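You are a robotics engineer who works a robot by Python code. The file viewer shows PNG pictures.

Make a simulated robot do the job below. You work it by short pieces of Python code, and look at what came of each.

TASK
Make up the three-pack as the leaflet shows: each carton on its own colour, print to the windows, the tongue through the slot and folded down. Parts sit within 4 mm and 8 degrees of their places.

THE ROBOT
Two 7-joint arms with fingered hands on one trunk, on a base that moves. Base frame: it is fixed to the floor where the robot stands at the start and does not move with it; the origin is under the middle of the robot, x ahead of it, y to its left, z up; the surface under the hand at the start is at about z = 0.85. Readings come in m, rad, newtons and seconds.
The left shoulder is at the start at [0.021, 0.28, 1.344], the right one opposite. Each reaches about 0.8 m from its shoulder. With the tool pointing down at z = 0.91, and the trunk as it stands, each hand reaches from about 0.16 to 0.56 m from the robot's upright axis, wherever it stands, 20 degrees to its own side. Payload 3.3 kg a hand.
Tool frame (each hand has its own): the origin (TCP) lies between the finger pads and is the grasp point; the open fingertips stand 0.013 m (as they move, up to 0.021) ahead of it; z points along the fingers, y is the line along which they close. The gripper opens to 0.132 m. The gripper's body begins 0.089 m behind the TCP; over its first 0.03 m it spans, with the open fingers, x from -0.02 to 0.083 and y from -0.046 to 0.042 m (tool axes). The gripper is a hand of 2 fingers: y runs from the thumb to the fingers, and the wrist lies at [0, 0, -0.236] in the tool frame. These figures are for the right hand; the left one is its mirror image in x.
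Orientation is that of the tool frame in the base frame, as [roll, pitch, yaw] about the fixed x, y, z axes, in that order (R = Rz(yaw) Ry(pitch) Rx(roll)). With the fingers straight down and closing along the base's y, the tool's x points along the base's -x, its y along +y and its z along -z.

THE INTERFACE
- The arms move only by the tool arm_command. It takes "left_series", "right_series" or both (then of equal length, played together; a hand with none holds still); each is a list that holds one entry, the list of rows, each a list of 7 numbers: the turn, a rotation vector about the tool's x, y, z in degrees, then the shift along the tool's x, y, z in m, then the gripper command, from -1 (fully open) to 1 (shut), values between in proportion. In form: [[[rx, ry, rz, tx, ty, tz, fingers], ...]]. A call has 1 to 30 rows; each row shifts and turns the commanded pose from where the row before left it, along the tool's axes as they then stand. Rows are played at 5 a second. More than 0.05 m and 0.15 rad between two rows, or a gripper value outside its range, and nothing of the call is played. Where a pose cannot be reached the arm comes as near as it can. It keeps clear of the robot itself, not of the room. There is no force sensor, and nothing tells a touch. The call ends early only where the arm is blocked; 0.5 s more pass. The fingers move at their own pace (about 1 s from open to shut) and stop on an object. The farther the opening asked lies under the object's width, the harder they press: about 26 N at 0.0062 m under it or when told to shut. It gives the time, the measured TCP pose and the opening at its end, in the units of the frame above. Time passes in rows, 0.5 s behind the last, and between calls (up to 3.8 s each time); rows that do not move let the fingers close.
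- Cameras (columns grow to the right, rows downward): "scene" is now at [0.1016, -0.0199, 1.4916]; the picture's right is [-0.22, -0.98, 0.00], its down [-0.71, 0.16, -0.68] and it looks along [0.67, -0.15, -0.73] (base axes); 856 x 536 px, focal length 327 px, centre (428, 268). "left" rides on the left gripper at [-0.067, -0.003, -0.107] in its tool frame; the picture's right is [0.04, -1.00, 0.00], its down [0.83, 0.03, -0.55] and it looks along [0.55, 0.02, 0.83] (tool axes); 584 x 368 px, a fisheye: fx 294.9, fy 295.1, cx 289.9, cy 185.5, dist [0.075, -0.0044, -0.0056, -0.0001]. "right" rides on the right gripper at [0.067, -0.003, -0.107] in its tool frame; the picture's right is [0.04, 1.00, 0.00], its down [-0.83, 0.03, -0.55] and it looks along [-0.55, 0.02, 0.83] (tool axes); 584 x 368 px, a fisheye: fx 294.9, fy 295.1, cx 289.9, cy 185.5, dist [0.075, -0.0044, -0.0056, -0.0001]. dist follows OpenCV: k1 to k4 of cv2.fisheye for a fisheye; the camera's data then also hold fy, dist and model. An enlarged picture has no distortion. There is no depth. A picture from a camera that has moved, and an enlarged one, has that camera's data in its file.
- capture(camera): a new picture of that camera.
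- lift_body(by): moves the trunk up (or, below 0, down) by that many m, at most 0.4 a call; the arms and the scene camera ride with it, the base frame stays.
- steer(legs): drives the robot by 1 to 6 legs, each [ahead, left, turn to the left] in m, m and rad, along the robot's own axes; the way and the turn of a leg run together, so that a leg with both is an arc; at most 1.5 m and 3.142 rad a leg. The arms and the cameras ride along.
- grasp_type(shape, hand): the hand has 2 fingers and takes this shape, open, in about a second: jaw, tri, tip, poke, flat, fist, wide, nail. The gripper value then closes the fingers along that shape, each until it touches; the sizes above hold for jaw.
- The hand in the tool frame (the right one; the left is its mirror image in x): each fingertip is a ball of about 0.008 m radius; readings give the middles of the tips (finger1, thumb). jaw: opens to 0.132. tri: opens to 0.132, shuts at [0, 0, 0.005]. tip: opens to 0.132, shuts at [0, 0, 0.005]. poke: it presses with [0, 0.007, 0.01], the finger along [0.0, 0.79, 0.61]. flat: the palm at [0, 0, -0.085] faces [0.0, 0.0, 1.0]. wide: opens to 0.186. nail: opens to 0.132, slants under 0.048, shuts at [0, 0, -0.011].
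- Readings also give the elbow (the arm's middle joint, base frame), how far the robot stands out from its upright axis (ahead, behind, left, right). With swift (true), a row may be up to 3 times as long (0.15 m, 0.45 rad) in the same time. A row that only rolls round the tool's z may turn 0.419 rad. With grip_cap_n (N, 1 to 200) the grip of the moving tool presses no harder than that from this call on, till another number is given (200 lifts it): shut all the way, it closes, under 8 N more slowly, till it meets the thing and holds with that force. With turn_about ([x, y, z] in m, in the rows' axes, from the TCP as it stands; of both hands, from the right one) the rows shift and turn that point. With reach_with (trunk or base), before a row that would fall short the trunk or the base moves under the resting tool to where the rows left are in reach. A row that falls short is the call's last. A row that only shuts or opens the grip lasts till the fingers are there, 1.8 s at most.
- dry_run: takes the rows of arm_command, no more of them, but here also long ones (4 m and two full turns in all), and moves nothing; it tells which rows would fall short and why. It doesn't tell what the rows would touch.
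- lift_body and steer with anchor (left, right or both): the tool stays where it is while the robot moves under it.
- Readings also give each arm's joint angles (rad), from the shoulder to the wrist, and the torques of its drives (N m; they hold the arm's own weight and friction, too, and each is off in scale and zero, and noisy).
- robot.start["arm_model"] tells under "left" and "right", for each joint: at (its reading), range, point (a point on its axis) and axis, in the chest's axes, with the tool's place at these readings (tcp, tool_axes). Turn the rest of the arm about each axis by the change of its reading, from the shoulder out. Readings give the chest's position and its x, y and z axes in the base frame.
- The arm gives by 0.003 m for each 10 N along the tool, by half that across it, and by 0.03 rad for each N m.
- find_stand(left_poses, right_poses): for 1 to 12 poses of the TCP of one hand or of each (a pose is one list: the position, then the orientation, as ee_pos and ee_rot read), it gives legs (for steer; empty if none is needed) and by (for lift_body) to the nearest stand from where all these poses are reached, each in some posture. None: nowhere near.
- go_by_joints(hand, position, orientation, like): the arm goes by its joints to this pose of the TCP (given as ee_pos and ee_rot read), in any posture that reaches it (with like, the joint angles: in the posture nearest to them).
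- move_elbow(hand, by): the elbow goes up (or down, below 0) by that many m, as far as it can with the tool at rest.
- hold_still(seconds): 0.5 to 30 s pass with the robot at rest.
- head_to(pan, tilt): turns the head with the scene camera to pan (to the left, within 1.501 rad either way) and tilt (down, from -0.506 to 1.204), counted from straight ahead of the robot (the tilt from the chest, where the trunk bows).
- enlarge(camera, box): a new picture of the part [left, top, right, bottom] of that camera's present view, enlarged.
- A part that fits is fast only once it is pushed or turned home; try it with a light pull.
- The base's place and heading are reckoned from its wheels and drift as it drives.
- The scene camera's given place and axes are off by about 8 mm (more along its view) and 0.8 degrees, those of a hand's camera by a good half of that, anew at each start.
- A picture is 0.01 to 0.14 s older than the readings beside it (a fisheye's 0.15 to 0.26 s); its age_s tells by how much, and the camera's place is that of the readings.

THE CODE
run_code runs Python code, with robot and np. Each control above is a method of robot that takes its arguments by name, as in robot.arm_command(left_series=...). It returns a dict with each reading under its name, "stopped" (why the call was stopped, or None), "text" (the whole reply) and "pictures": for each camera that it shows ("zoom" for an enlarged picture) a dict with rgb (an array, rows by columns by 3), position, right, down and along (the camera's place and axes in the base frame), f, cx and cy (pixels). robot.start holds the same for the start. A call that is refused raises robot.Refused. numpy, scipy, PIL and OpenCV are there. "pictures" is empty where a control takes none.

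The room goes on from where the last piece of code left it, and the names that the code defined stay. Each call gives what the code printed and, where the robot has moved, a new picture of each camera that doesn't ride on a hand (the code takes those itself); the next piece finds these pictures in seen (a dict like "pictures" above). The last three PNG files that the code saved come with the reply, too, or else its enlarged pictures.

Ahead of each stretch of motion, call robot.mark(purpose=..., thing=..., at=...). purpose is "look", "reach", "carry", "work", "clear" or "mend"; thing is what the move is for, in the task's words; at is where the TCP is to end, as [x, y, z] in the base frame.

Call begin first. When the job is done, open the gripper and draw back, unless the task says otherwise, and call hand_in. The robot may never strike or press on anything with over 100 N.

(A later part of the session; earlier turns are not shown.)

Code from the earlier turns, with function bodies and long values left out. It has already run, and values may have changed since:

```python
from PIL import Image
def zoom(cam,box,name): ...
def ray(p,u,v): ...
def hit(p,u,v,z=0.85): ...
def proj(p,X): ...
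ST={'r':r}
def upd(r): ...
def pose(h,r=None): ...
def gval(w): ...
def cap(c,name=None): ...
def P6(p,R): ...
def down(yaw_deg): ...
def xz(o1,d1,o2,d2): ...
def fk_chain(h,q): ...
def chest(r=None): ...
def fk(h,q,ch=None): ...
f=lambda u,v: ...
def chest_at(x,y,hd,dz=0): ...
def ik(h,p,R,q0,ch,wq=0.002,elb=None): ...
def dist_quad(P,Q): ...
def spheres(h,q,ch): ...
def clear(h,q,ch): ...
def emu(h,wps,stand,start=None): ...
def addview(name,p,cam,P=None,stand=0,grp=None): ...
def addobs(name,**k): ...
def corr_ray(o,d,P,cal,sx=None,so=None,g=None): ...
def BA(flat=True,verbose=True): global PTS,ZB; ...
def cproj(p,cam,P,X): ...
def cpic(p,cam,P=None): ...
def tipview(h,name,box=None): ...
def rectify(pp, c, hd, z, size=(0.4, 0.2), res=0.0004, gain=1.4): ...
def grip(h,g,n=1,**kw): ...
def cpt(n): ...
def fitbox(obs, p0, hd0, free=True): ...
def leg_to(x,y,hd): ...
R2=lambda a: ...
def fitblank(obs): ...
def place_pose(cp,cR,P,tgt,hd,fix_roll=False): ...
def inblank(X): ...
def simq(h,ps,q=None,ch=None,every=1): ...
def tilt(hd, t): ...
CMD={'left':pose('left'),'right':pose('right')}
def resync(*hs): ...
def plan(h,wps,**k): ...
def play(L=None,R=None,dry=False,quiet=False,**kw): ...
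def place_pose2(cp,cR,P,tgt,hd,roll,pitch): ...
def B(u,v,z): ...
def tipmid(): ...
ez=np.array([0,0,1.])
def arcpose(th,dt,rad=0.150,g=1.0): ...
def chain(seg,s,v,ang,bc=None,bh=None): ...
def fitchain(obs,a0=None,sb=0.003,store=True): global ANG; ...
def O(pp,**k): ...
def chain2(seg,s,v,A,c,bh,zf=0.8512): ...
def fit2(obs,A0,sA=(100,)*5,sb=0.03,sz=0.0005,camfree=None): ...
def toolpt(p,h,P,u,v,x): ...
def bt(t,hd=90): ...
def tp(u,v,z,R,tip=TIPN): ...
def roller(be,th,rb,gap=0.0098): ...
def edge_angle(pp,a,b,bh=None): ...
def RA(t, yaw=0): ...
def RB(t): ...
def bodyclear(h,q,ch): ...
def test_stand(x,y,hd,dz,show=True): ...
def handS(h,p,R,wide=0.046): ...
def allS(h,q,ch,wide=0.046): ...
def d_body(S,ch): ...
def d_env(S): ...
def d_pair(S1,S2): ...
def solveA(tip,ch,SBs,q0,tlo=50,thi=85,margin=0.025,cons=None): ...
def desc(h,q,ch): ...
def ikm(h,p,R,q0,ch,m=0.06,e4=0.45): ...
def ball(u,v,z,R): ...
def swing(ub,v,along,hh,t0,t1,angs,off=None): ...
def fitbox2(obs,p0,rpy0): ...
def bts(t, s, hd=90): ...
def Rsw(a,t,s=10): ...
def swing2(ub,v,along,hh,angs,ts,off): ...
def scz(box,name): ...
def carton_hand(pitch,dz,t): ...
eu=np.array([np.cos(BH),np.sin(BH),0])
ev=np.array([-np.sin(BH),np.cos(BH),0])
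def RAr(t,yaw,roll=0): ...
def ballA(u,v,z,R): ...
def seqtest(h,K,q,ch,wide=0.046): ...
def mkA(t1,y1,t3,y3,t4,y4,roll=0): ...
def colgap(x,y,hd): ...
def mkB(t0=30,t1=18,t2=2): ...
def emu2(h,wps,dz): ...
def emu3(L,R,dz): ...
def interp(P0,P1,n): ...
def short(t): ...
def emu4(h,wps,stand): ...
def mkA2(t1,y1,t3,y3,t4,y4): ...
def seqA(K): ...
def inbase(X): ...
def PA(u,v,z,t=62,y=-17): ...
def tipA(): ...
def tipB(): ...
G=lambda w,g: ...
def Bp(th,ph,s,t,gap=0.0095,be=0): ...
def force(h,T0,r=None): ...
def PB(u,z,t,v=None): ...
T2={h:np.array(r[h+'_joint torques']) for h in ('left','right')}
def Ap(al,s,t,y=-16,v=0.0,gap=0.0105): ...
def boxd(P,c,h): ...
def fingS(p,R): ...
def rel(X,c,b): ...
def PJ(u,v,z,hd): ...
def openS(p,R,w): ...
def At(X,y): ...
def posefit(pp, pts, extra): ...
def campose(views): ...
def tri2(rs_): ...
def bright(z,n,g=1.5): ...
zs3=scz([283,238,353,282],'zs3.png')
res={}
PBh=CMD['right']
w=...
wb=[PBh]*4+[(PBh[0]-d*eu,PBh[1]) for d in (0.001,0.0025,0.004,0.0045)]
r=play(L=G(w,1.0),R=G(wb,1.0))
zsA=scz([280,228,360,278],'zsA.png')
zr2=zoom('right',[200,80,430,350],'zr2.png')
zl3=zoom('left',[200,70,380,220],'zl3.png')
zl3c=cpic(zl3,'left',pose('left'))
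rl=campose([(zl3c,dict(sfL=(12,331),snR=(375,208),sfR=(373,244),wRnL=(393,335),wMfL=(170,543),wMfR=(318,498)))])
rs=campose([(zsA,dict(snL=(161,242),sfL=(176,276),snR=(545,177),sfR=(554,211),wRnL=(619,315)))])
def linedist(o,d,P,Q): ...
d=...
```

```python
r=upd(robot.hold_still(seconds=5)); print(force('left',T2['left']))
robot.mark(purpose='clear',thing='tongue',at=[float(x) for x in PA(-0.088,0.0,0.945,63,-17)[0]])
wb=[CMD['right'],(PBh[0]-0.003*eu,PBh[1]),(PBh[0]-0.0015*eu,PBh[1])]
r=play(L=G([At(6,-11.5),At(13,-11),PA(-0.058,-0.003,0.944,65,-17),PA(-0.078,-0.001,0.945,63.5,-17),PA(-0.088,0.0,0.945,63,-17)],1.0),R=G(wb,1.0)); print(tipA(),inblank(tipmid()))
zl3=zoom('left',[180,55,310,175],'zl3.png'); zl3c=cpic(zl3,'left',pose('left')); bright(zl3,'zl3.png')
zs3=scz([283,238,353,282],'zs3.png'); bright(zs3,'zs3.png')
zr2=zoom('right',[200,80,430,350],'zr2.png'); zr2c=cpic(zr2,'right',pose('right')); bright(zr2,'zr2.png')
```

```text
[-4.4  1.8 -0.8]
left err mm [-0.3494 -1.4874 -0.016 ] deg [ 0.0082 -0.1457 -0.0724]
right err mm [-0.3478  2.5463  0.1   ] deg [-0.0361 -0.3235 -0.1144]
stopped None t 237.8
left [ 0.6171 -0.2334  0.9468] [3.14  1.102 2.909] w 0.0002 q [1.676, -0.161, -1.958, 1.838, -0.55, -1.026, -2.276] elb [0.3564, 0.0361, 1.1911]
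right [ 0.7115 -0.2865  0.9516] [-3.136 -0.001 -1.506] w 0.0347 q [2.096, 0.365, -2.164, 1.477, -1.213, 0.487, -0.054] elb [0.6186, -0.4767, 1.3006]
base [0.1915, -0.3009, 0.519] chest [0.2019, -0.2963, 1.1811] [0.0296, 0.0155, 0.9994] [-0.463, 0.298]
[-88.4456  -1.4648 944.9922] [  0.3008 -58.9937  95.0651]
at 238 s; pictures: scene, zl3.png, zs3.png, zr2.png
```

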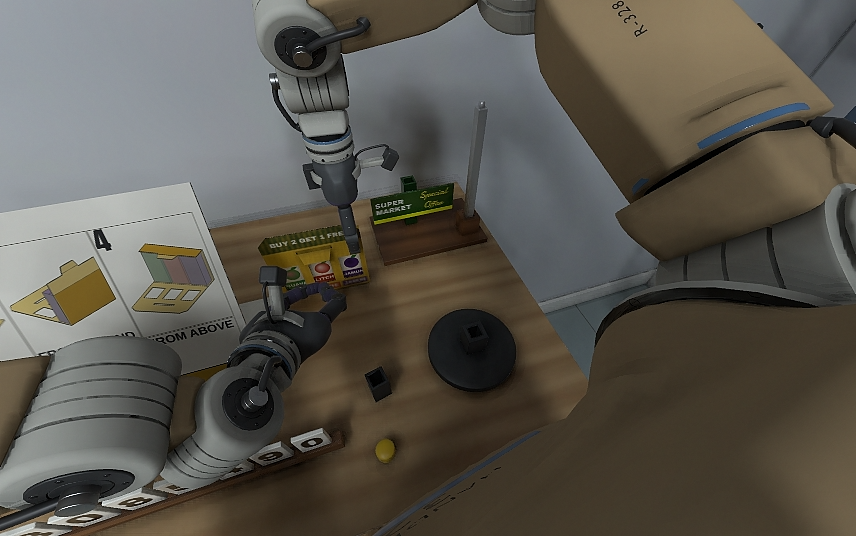

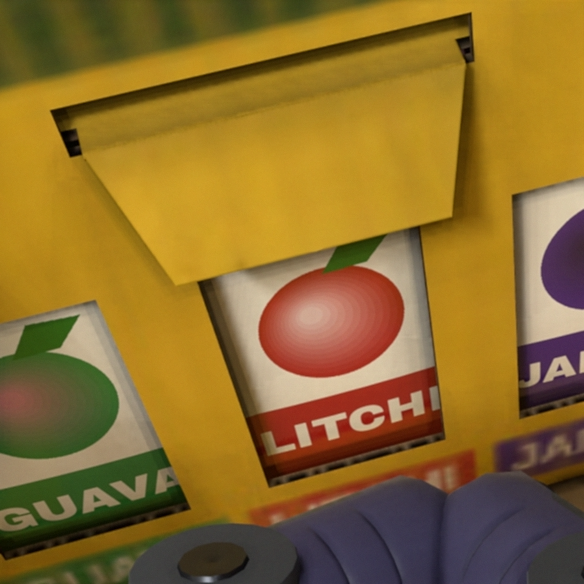

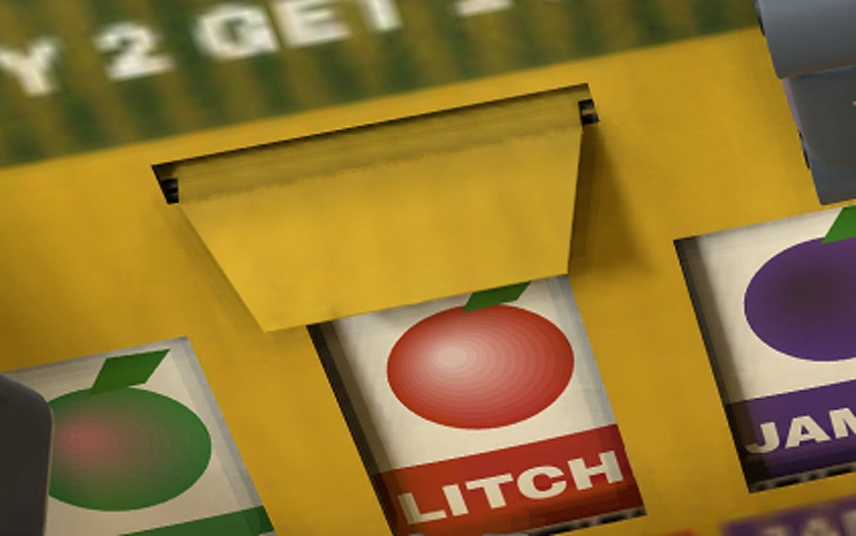

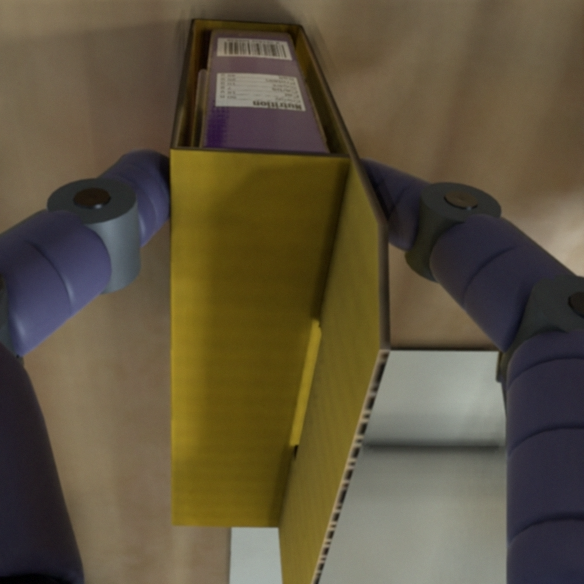

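```python
robot.mark(purpose='clear',thing='three-pack',at=[float(x) for x in CMD['right'][0]+0.09*ez])
r=grip('right',gval(0.050),grip_cap_n=20); print(inblank(tipmid()))
zl3=zoom('left',[180,55,310,175],'zl3.png'); zl3c=cpic(zl3,'left',pose('left')); bright(zl3,'zl3.png')
zs3=scz([255,205,405,299],'zs3.png'); bright(zs3,'zs3.png')
zr2=zoom('right',[200,80,430,350],'zr2.png'); zr2c=cpic(zr2,'right',pose('right')); bright(zr2,'zr2.png')
```

```text
stopped None t 238.7
left [ 0.6173 -0.2336  0.947 ] [3.138 1.102 2.907] w 0.0002 q [1.676, -0.162, -1.957, 1.838, -0.552, -1.026, -2.278] elb [0.3564, 0.0361, 1.1911]
right [ 0.7119 -0.2875  0.9519] [-3.138 -0.001 -1.506] w 0.0502 q [2.096, 0.365, -2.164, 1.475, -1.215, 0.489, -0.056] elb [0.6186, -0.4767, 1.3006]
base [0.1915, -0.3009, 0.519] chest [0.2018, -0.2964, 1.1811] [0.0296, 0.0155, 0.9994] [-0.463, 0.298]
[[-0.0002, 0.032, 0.0046], [-0.0009, -0.0351, 0.0055]]
[  0.9245 -59.4188  95.313 ]
at 239 s; pictures: scene, zl3.png, zs3.png, zr2.png
```

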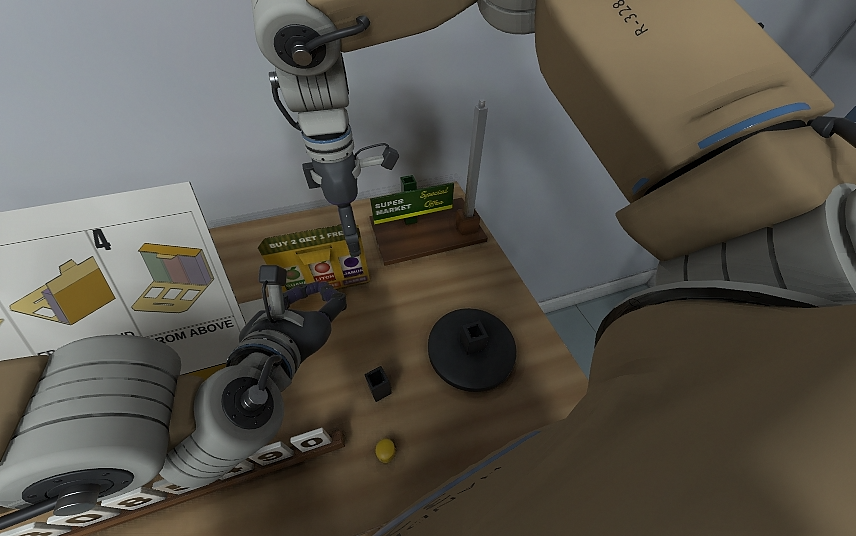

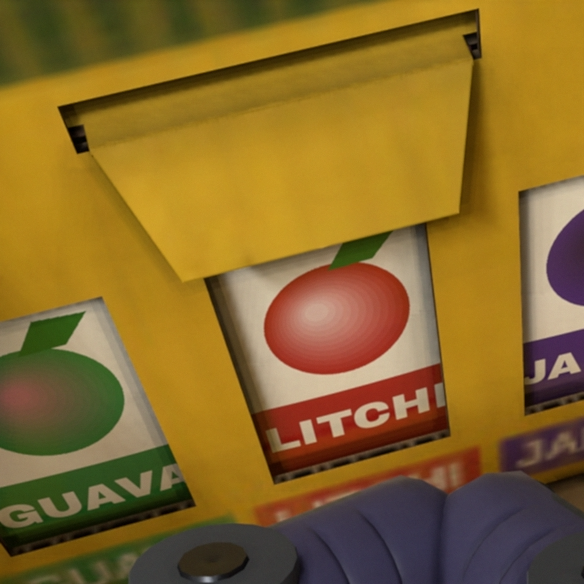

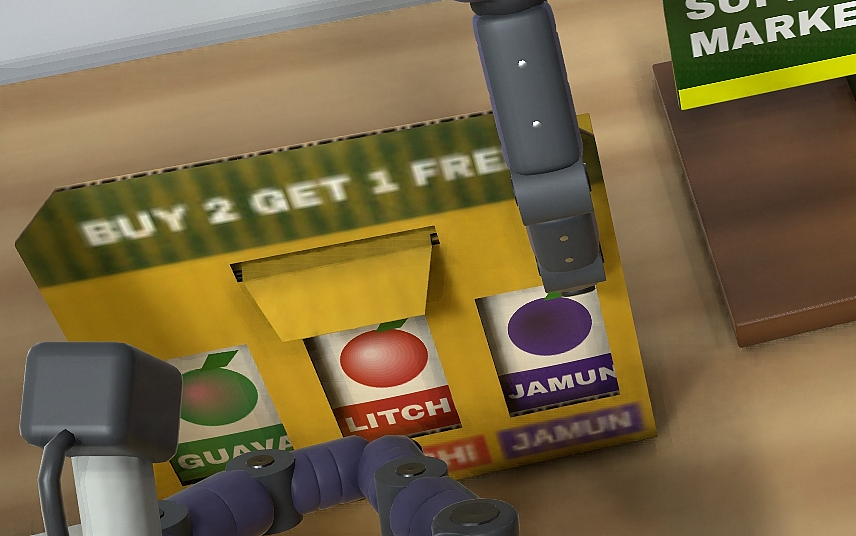

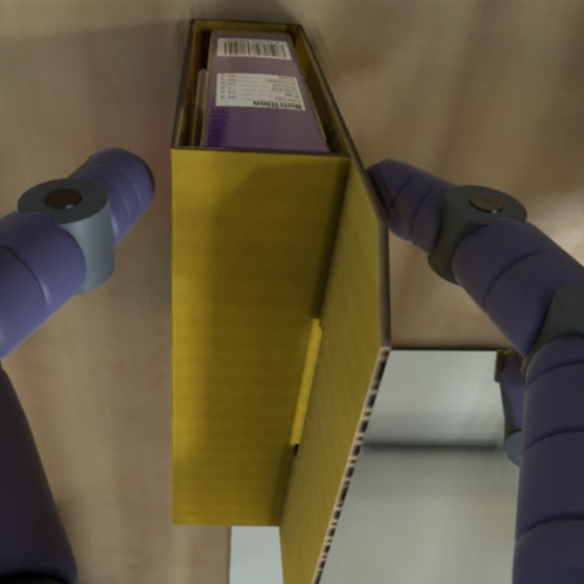

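```python
zl4=zoom('left',[150,70,360,215],'zl4.png'); zl4c=cpic(zl4,'left',pose('left')); bright(zl4,'zl4.png')
zs4=scz([275,238,375,300],'zs4.png'); bright(zs4,'zs4.png')
zr4=zoom('right',[255,70,345,160],'zr4.png'); zr4c=cpic(zr4,'right',pose('right')); bright(zr4,'zr4.png',1.9)
```

```text
at 239 s; pictures: zl4.png, zs4.png, zr4.png
```

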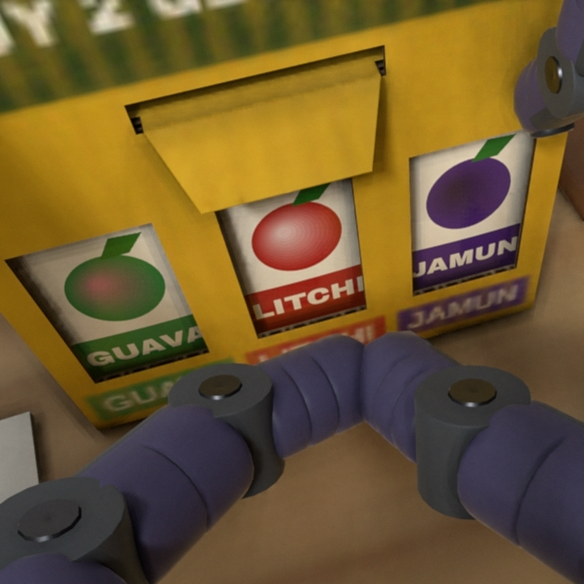

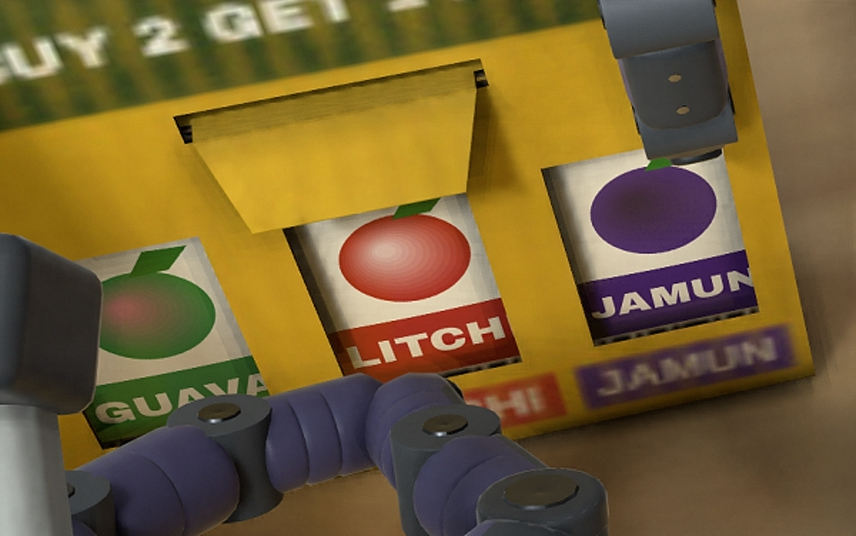

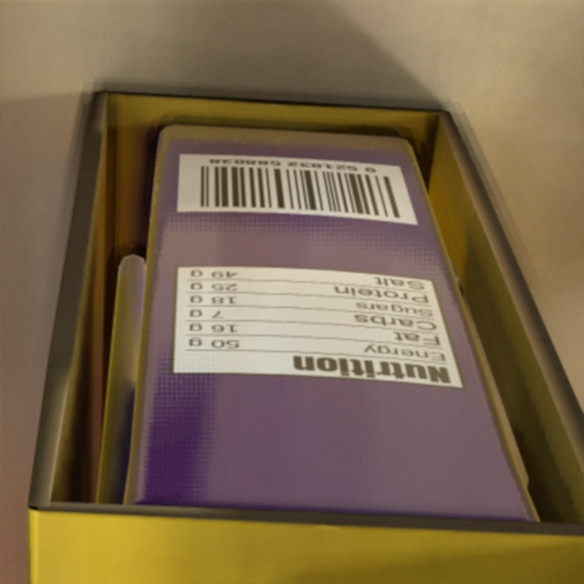

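```python
rl=campose([(zl4c,dict(snL=(124,106),sfL=(137,135),snR=(384,45),sfR=(385,74),wLnL=(5,261),wLnR=(151,223),wLfL=(95,383),wLfR=(209,352),wMfL=(259,338),wMfR=(367,308),wRnL=(409,158),wRfL=(413,296),wRfR=(516,268)))])
rs=campose([(zs4,dict(snL=(173,117),sfL=(185,143),snR=(480,59),sfR=(488,86),wLnR=(199,236),wRnL=(541,169),wRfL=(594,346),wRfR=(760,311),wMfR=(522,361),hfR=(816,375)))])
for n,a,b in [('green logo',(115,286),(156,314)),('green leaf tip',(140,232),(186,245)),('red logo',(296,236),(405,256)),('red leaf base',(293,205),(393,219)),('purple logo',(468,193),(654,210)),('purple leaf base',(473,160),(645,171)),('tongL',(201,213),(251,233)),('tongR',(373,170),(466,193)),('tcR',(380,74),(477,89))]:
    print(n,tri2([rl(zl4c,a),rs(zs4,b)]).round(1))
for n,uv in dict(baseB=(98,92),baseF=(446,112),cB=(160,127),cF=(410,140)).items(): print(n,inblank(hit(zr4c,*uv,ZB)).round(1))
for n,uv in dict(lidB=(30,508),cBt=(123,503),cFt=(539,520)).items():
    o,d=ray(zr4c,*uv); t_=((B(0,-0.0735,0)-o)@ev)/(d@ev); print(n,inblank(o+d*t_).round(1))
```

```text
rms 0.65 [ 0.0047 -0.0004 -0.0007 -0.0042 -0.0057 -0.0141]
rms 0.69 [-0.0004  0.0002 -0.     -0.0015 -0.0062 -0.0177]
green logo [47.3 59.   9.4]
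green leaf tip [ 6.3 36.  69.5]
red logo [ 6.5 -1.3 54.3]
red leaf base [ 4.  -2.1 67.8]
purple logo [  4.8 -50.   55.1]
purple leaf base [  3.6 -50.3  67.7]
tongL [-14.1  19.   90. ]
tongR [-14.2 -19.3  89.6]
tcR [ -2.5 -25.3 103.7]
baseB [ 20.6 -72.4   0. ]
baseF [-18.9 -71.7   0. ]
cB [ 13.5 -68.8   0. ]
cF [-15.1 -68.5   0. ]
lidB [ 19.4 -73.5 106.1]
cBt [ 13.6 -73.5 104.9]
cFt [-13.2 -73.5 105.4]
at 239 s; pictures: none, as the robot has not moved
```

```python
for n,a,b in [('green',(115,286),(156,314)),('red',(296,236),(405,256)),('purple',(468,193),(654,210))]:
    out=[]
    for o,d in (rl(zl4c,a),rs(zs4,b)): out.append(((o+d*(0.0547-o[2])/d[2])*1000).round(1))
    print(n,out)
import os; print([f for f in os.listdir('.') if f.endswith('.png')])
im=Image.open('z_leaf.png'); im.crop((500,170,710,320)).resize((840,600),Image.BICUBIC).save('c1.png'); im.crop((170,250,560,450)).resize((1170,600),Image.BICUBIC).save('c2.png')
```

```text
green [array([ 5.3, 47.8, 54.7]), array([ 4. , 45.9, 54.7])]
red [array([ 6.1, -1.3, 54.7]), array([ 6.1, -1.4, 54.7])]
purple [array([  5.3, -50.2,  54.7]), array([  5. , -50. ,  54.7])]
['l1.png', 'z_leaf.png', 'r1.png', 'r_now.png', 'zs4.png', 'zr2.png', 'zs2.png', 'a.png', 'zl3.png', 'c.png', 'zl2.png', 's_now.png', 'zr4.png', 'z1.png', 'zl4.png', 'zs3.png', 'zr.png', 'z_blank.png', 'zl.png', 'zs.png', 'b.png', 'zsA.png']
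at 239 s; pictures: c1.png, c2.png
```

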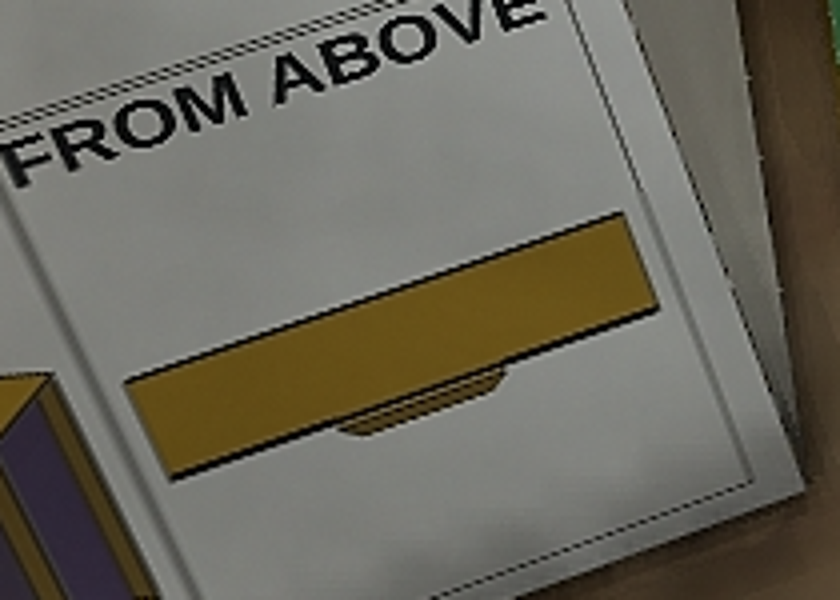

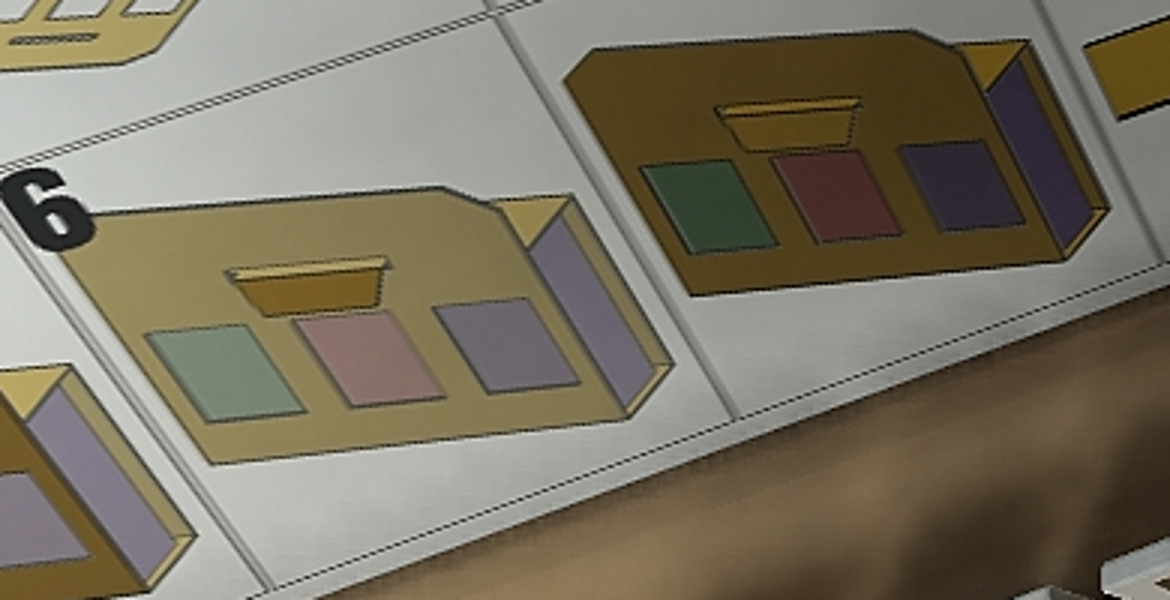

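```python
pc,Rc=CMD['right']
wR=[(pc+z*ez+du*eu+dv*ev,Rc) for z,du,dv in [(0.008,0,0),(0.028,0,0),(0.052,0,0),(0.076,0,-0.003),(0.096,-0.008,-0.014),(0.110,-0.024,-0.033),(0.118,-0.038,-0.052),(0.120,-0.043,-0.060)]]
gR=[gval(0.066),gval(0.07),gval(0.07),gval(0.07),gval(0.09),gval(0.11),-1,-1]
wL=[PA(-0.094,0.0,0.949,62.5,-17),PA(-0.108,0.001,0.960,61,-17),PA(-0.126,0.003,0.978,59,-18),PA(-0.144,0.006,0.998,57,-19),PA(-0.158,0.010,1.016,55,-20),PA(-0.168,0.014,1.030,53,-21),PA(-0.173,0.016,1.037,52,-21.5),PA(-0.174,0.016,1.039,52,-21.5)]
gL=[1,1,0.6,0.1,-0.5,-1,-1,-1]
qL=np.array(ST['r']['left_joint angles']); qR=np.array(ST['r']['right_joint angles']); ch=chest()
for (pl_,Rl),(pr_,Rr_),gl,gr in zip(wL,wR,gL,gR):
    qL,e1=ik('left',pl_,Rl,qL,ch); qR,e2=ik('right',pr_,Rr_,qR,ch)
    SL=np.vstack([allS('left',qL,ch,0.05)[0],openS(pl_,Rl,0.066*(1-gl)+0.03*(gl<1))]); SR=np.vstack([allS('right',qR,ch,0.06)[0],openS(pr_,Rr_,0.066*(1-gr))])
    print(round(e1,4),round(e2,4),'leaf',d_env(SL).min().round(3),d_env(SR).min().round(3),'pair',d_pair(SL,SR).min().round(3),'body',d_body(SL,ch).min().round(3))
PL_=[(p,R,g) for (p,R),g in zip(wL,gL)]; PR_=[(p,R,g) for (p,R),g in zip(wR,gR)]
d=play(L=PL_,R=PR_,dry=True)
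```

```text
0.0 0.0 leaf 0.025 0.116 pair 0.049 body 0.087
0.0 0.0 leaf 0.025 0.113 pair 0.06 body 0.075
0.0 0.0 leaf 0.021 0.113 pair 0.073 body 0.059
0.0 0.0 leaf 0.018 0.12 pair 0.093 body 0.042
0.0 0.0 leaf 0.017 0.123 pair 0.099 body 0.031
0.0 0.0 leaf 0.024 0.117 pair 0.094 body 0.026
0.0 0.0 leaf 0.031 0.113 pair 0.087 body 0.024
0.0 0.0 leaf 0.032 0.111 pair 0.088 body 0.022
every row is in reach
left fingertips at the last pose, as now bent (base frame): [[0.534, -0.219, 1.039], [0.531, -0.229, 1.039]]
right fingertips at the last pose, as now bent (base frame): [[0.641, -0.352, 1.066], [0.707, -0.348, 1.067]]
at 239 s; pictures: scene
```

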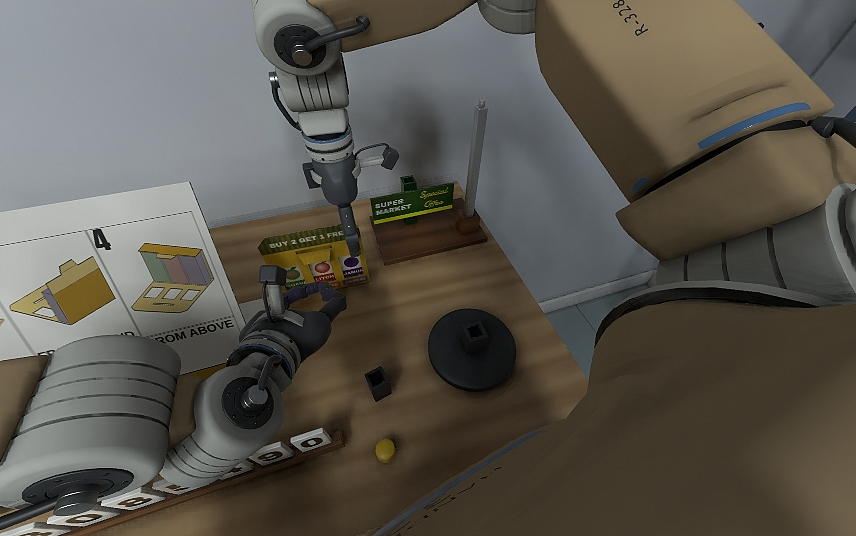

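```python
robot.mark(purpose='clear',thing='three-pack',at=[float(x) for x in wR[-1][0]])
r=play(L=PL_,R=PR_)
pr=cap('right','r1.png')
Xs=B(-0.02,0,0.94); uv=proj(cpic(pr,'right',pose('right')),Xs)[0]; print(uv)
zr5=zoom('right',[int(uv[0]-90),int(uv[1]-110),int(uv[0]+90),int(min(368,uv[1]+90))],'zr5.png'); zr5c=cpic(zr5,'right',pose('right')); bright(zr5,'zr5.png')
pl=cap('left','l1.png')
```

```text
left err mm [-1.3007 -0.7395 -0.3626] deg [ 0.2316 -0.0396  0.2321]
right err mm [1.1515 1.7826 0.9   ] deg [ 0.0214 -0.3197 -0.    ]
stopped None t 240.8
left [ 0.5298 -0.2223  1.0411] [3.135 0.907 2.832] w 0.1293 q [2.012, -0.098, -1.553, 2.194, -1.251, -0.593, -1.639] elb [0.3345, 0.0372, 1.2952]
right [ 0.6741 -0.35    1.0724] [-3.136  0.    -1.504] w 0.1311 q [2.529, 0.482, -2.265, 1.735, -1.274, 0.745, -0.038] elb [0.5622, -0.5442, 1.3842]
base [0.1915, -0.3008, 0.519] chest [0.2022, -0.2972, 1.1814] [0.029, 0.0151, 0.9995] [-0.463, 0.298]
[268.2672 205.2694]
at 241 s; pictures: scene, r1.png, zr5.png, l1.png
```

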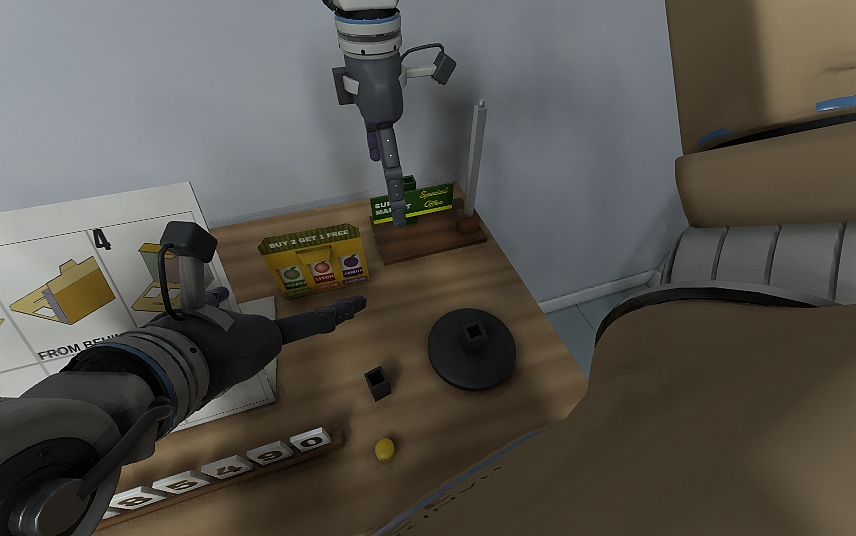

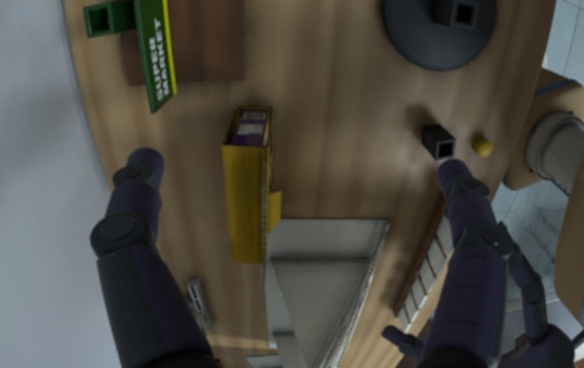

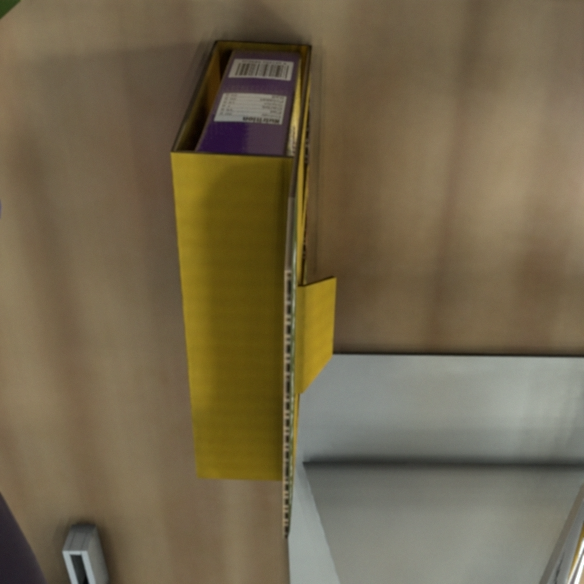

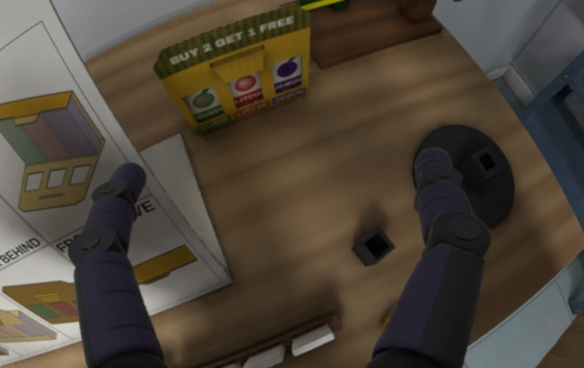

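```python
zr6=zoom('right',[240,170,300,240],'zr6.png'); zr6c=cpic(zr6,'right',pose('right')); bright(zr6,'zr6.png')
zs5=scz([250,210,390,305],'zs5.png'); bright(zs5,'zs5.png')
def onv(pp,uv,v):
    o,d=ray(pp,*uv); t_=((B(0,v,0)-o)@ev)/(d@ev); return inblank(o+d*t_)
for n,uv,v in [('tcR',(304,286),-0.025),('tongR',(336,277),-0.0192),('tongL',(332,355),0.0192),('tcL',(301,393),0.025),('crR',(172,152),-0.0743),('topR',(293,156),-0.0743),('hbR',(215,41),-0.0743),('hfR',(311,44),-0.0743),('FRf',(289,268),-0.0595),('FLf',(286,536),0.0595)]:
    print(n,onv(zr5c,uv,v+0.001).round(1))
```

```text
tcR [-22.3 -24.  102.4]
tongR [-33.2 -18.2  88.1]
tongL [-32.6  20.2  86.7]
tcL [-21.3  26.  102.5]
crR [ 18.8 -73.3 101.9]
topR [-18.6 -73.3 101.7]
hbR [ 20.5 -73.3  -2.3]
hfR [-19.6 -73.3  -3.2]
FRf [-20.  -58.5 141.9]
FLf [-18.   60.5 141. ]
at 241 s; pictures: zr6.png, zs5.png
```

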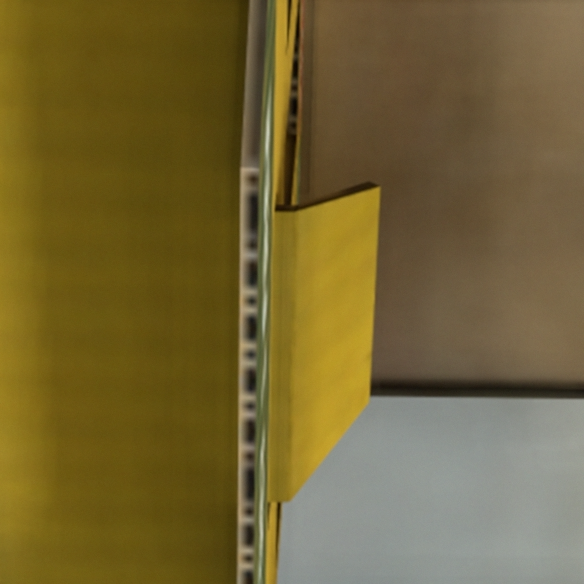

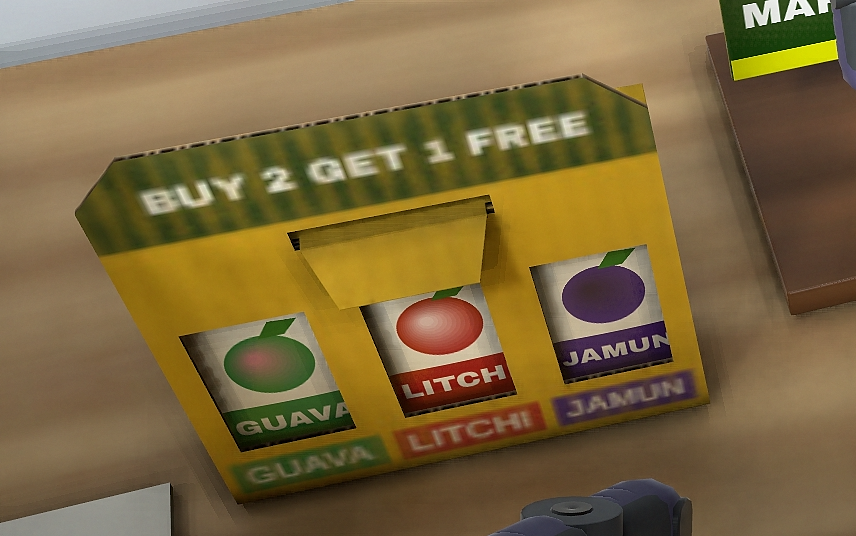

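```python
r=upd(robot.hold_still(seconds=5))
zr7=zoom('right',[240,170,300,240],'zr7.png'); bright(zr7,'zr7.png')
zs6=scz([250,210,390,305],'zs6.png'); bright(zs6,'zs6.png')
zs7=zoom('scene',[90,160,600,536],'zs7.png')
```

```text
at 246 s; pictures: scene, zr7.png, zs6.png, zs7.png
```

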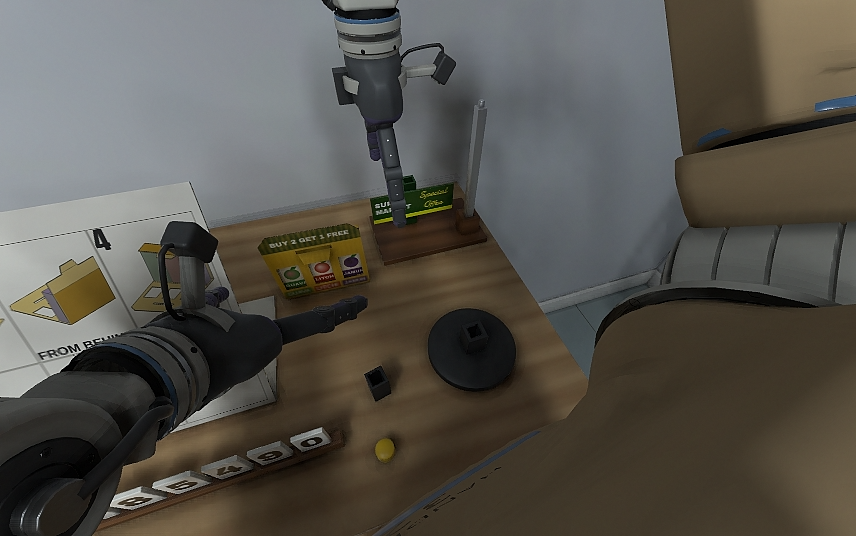

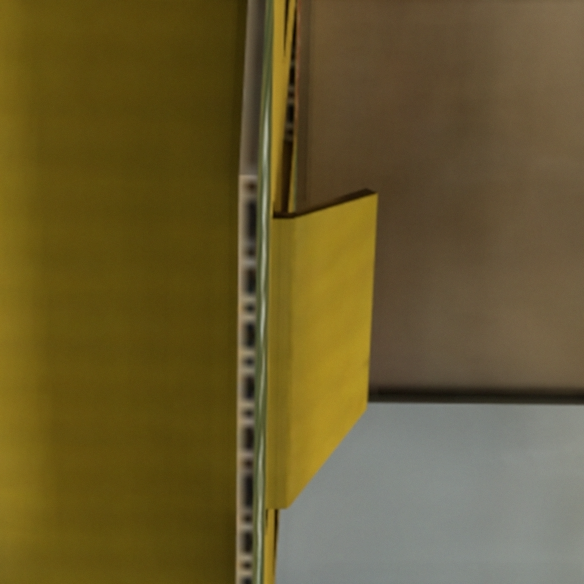

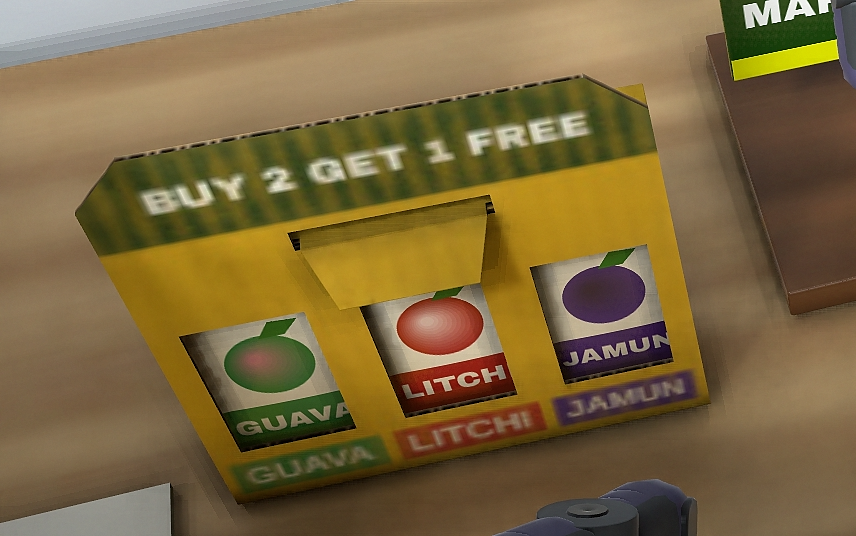

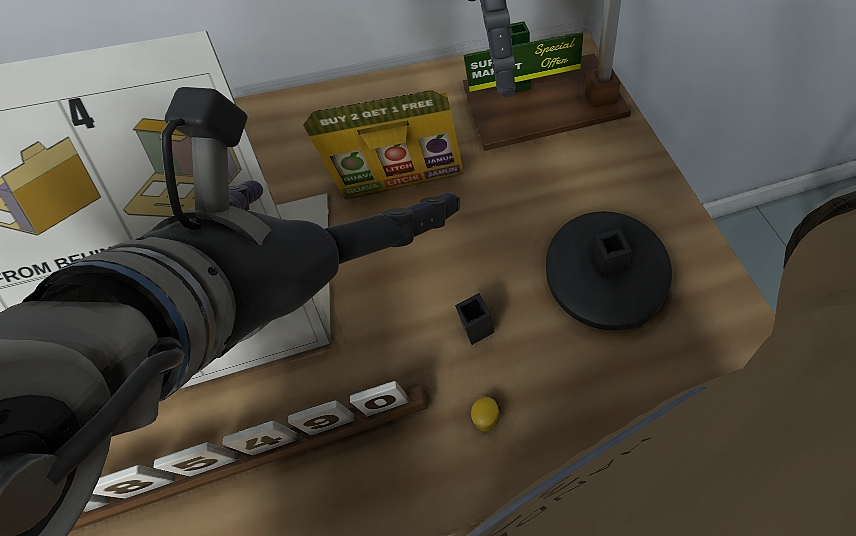

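Request:
hand_in()

```text
Handed in.
```

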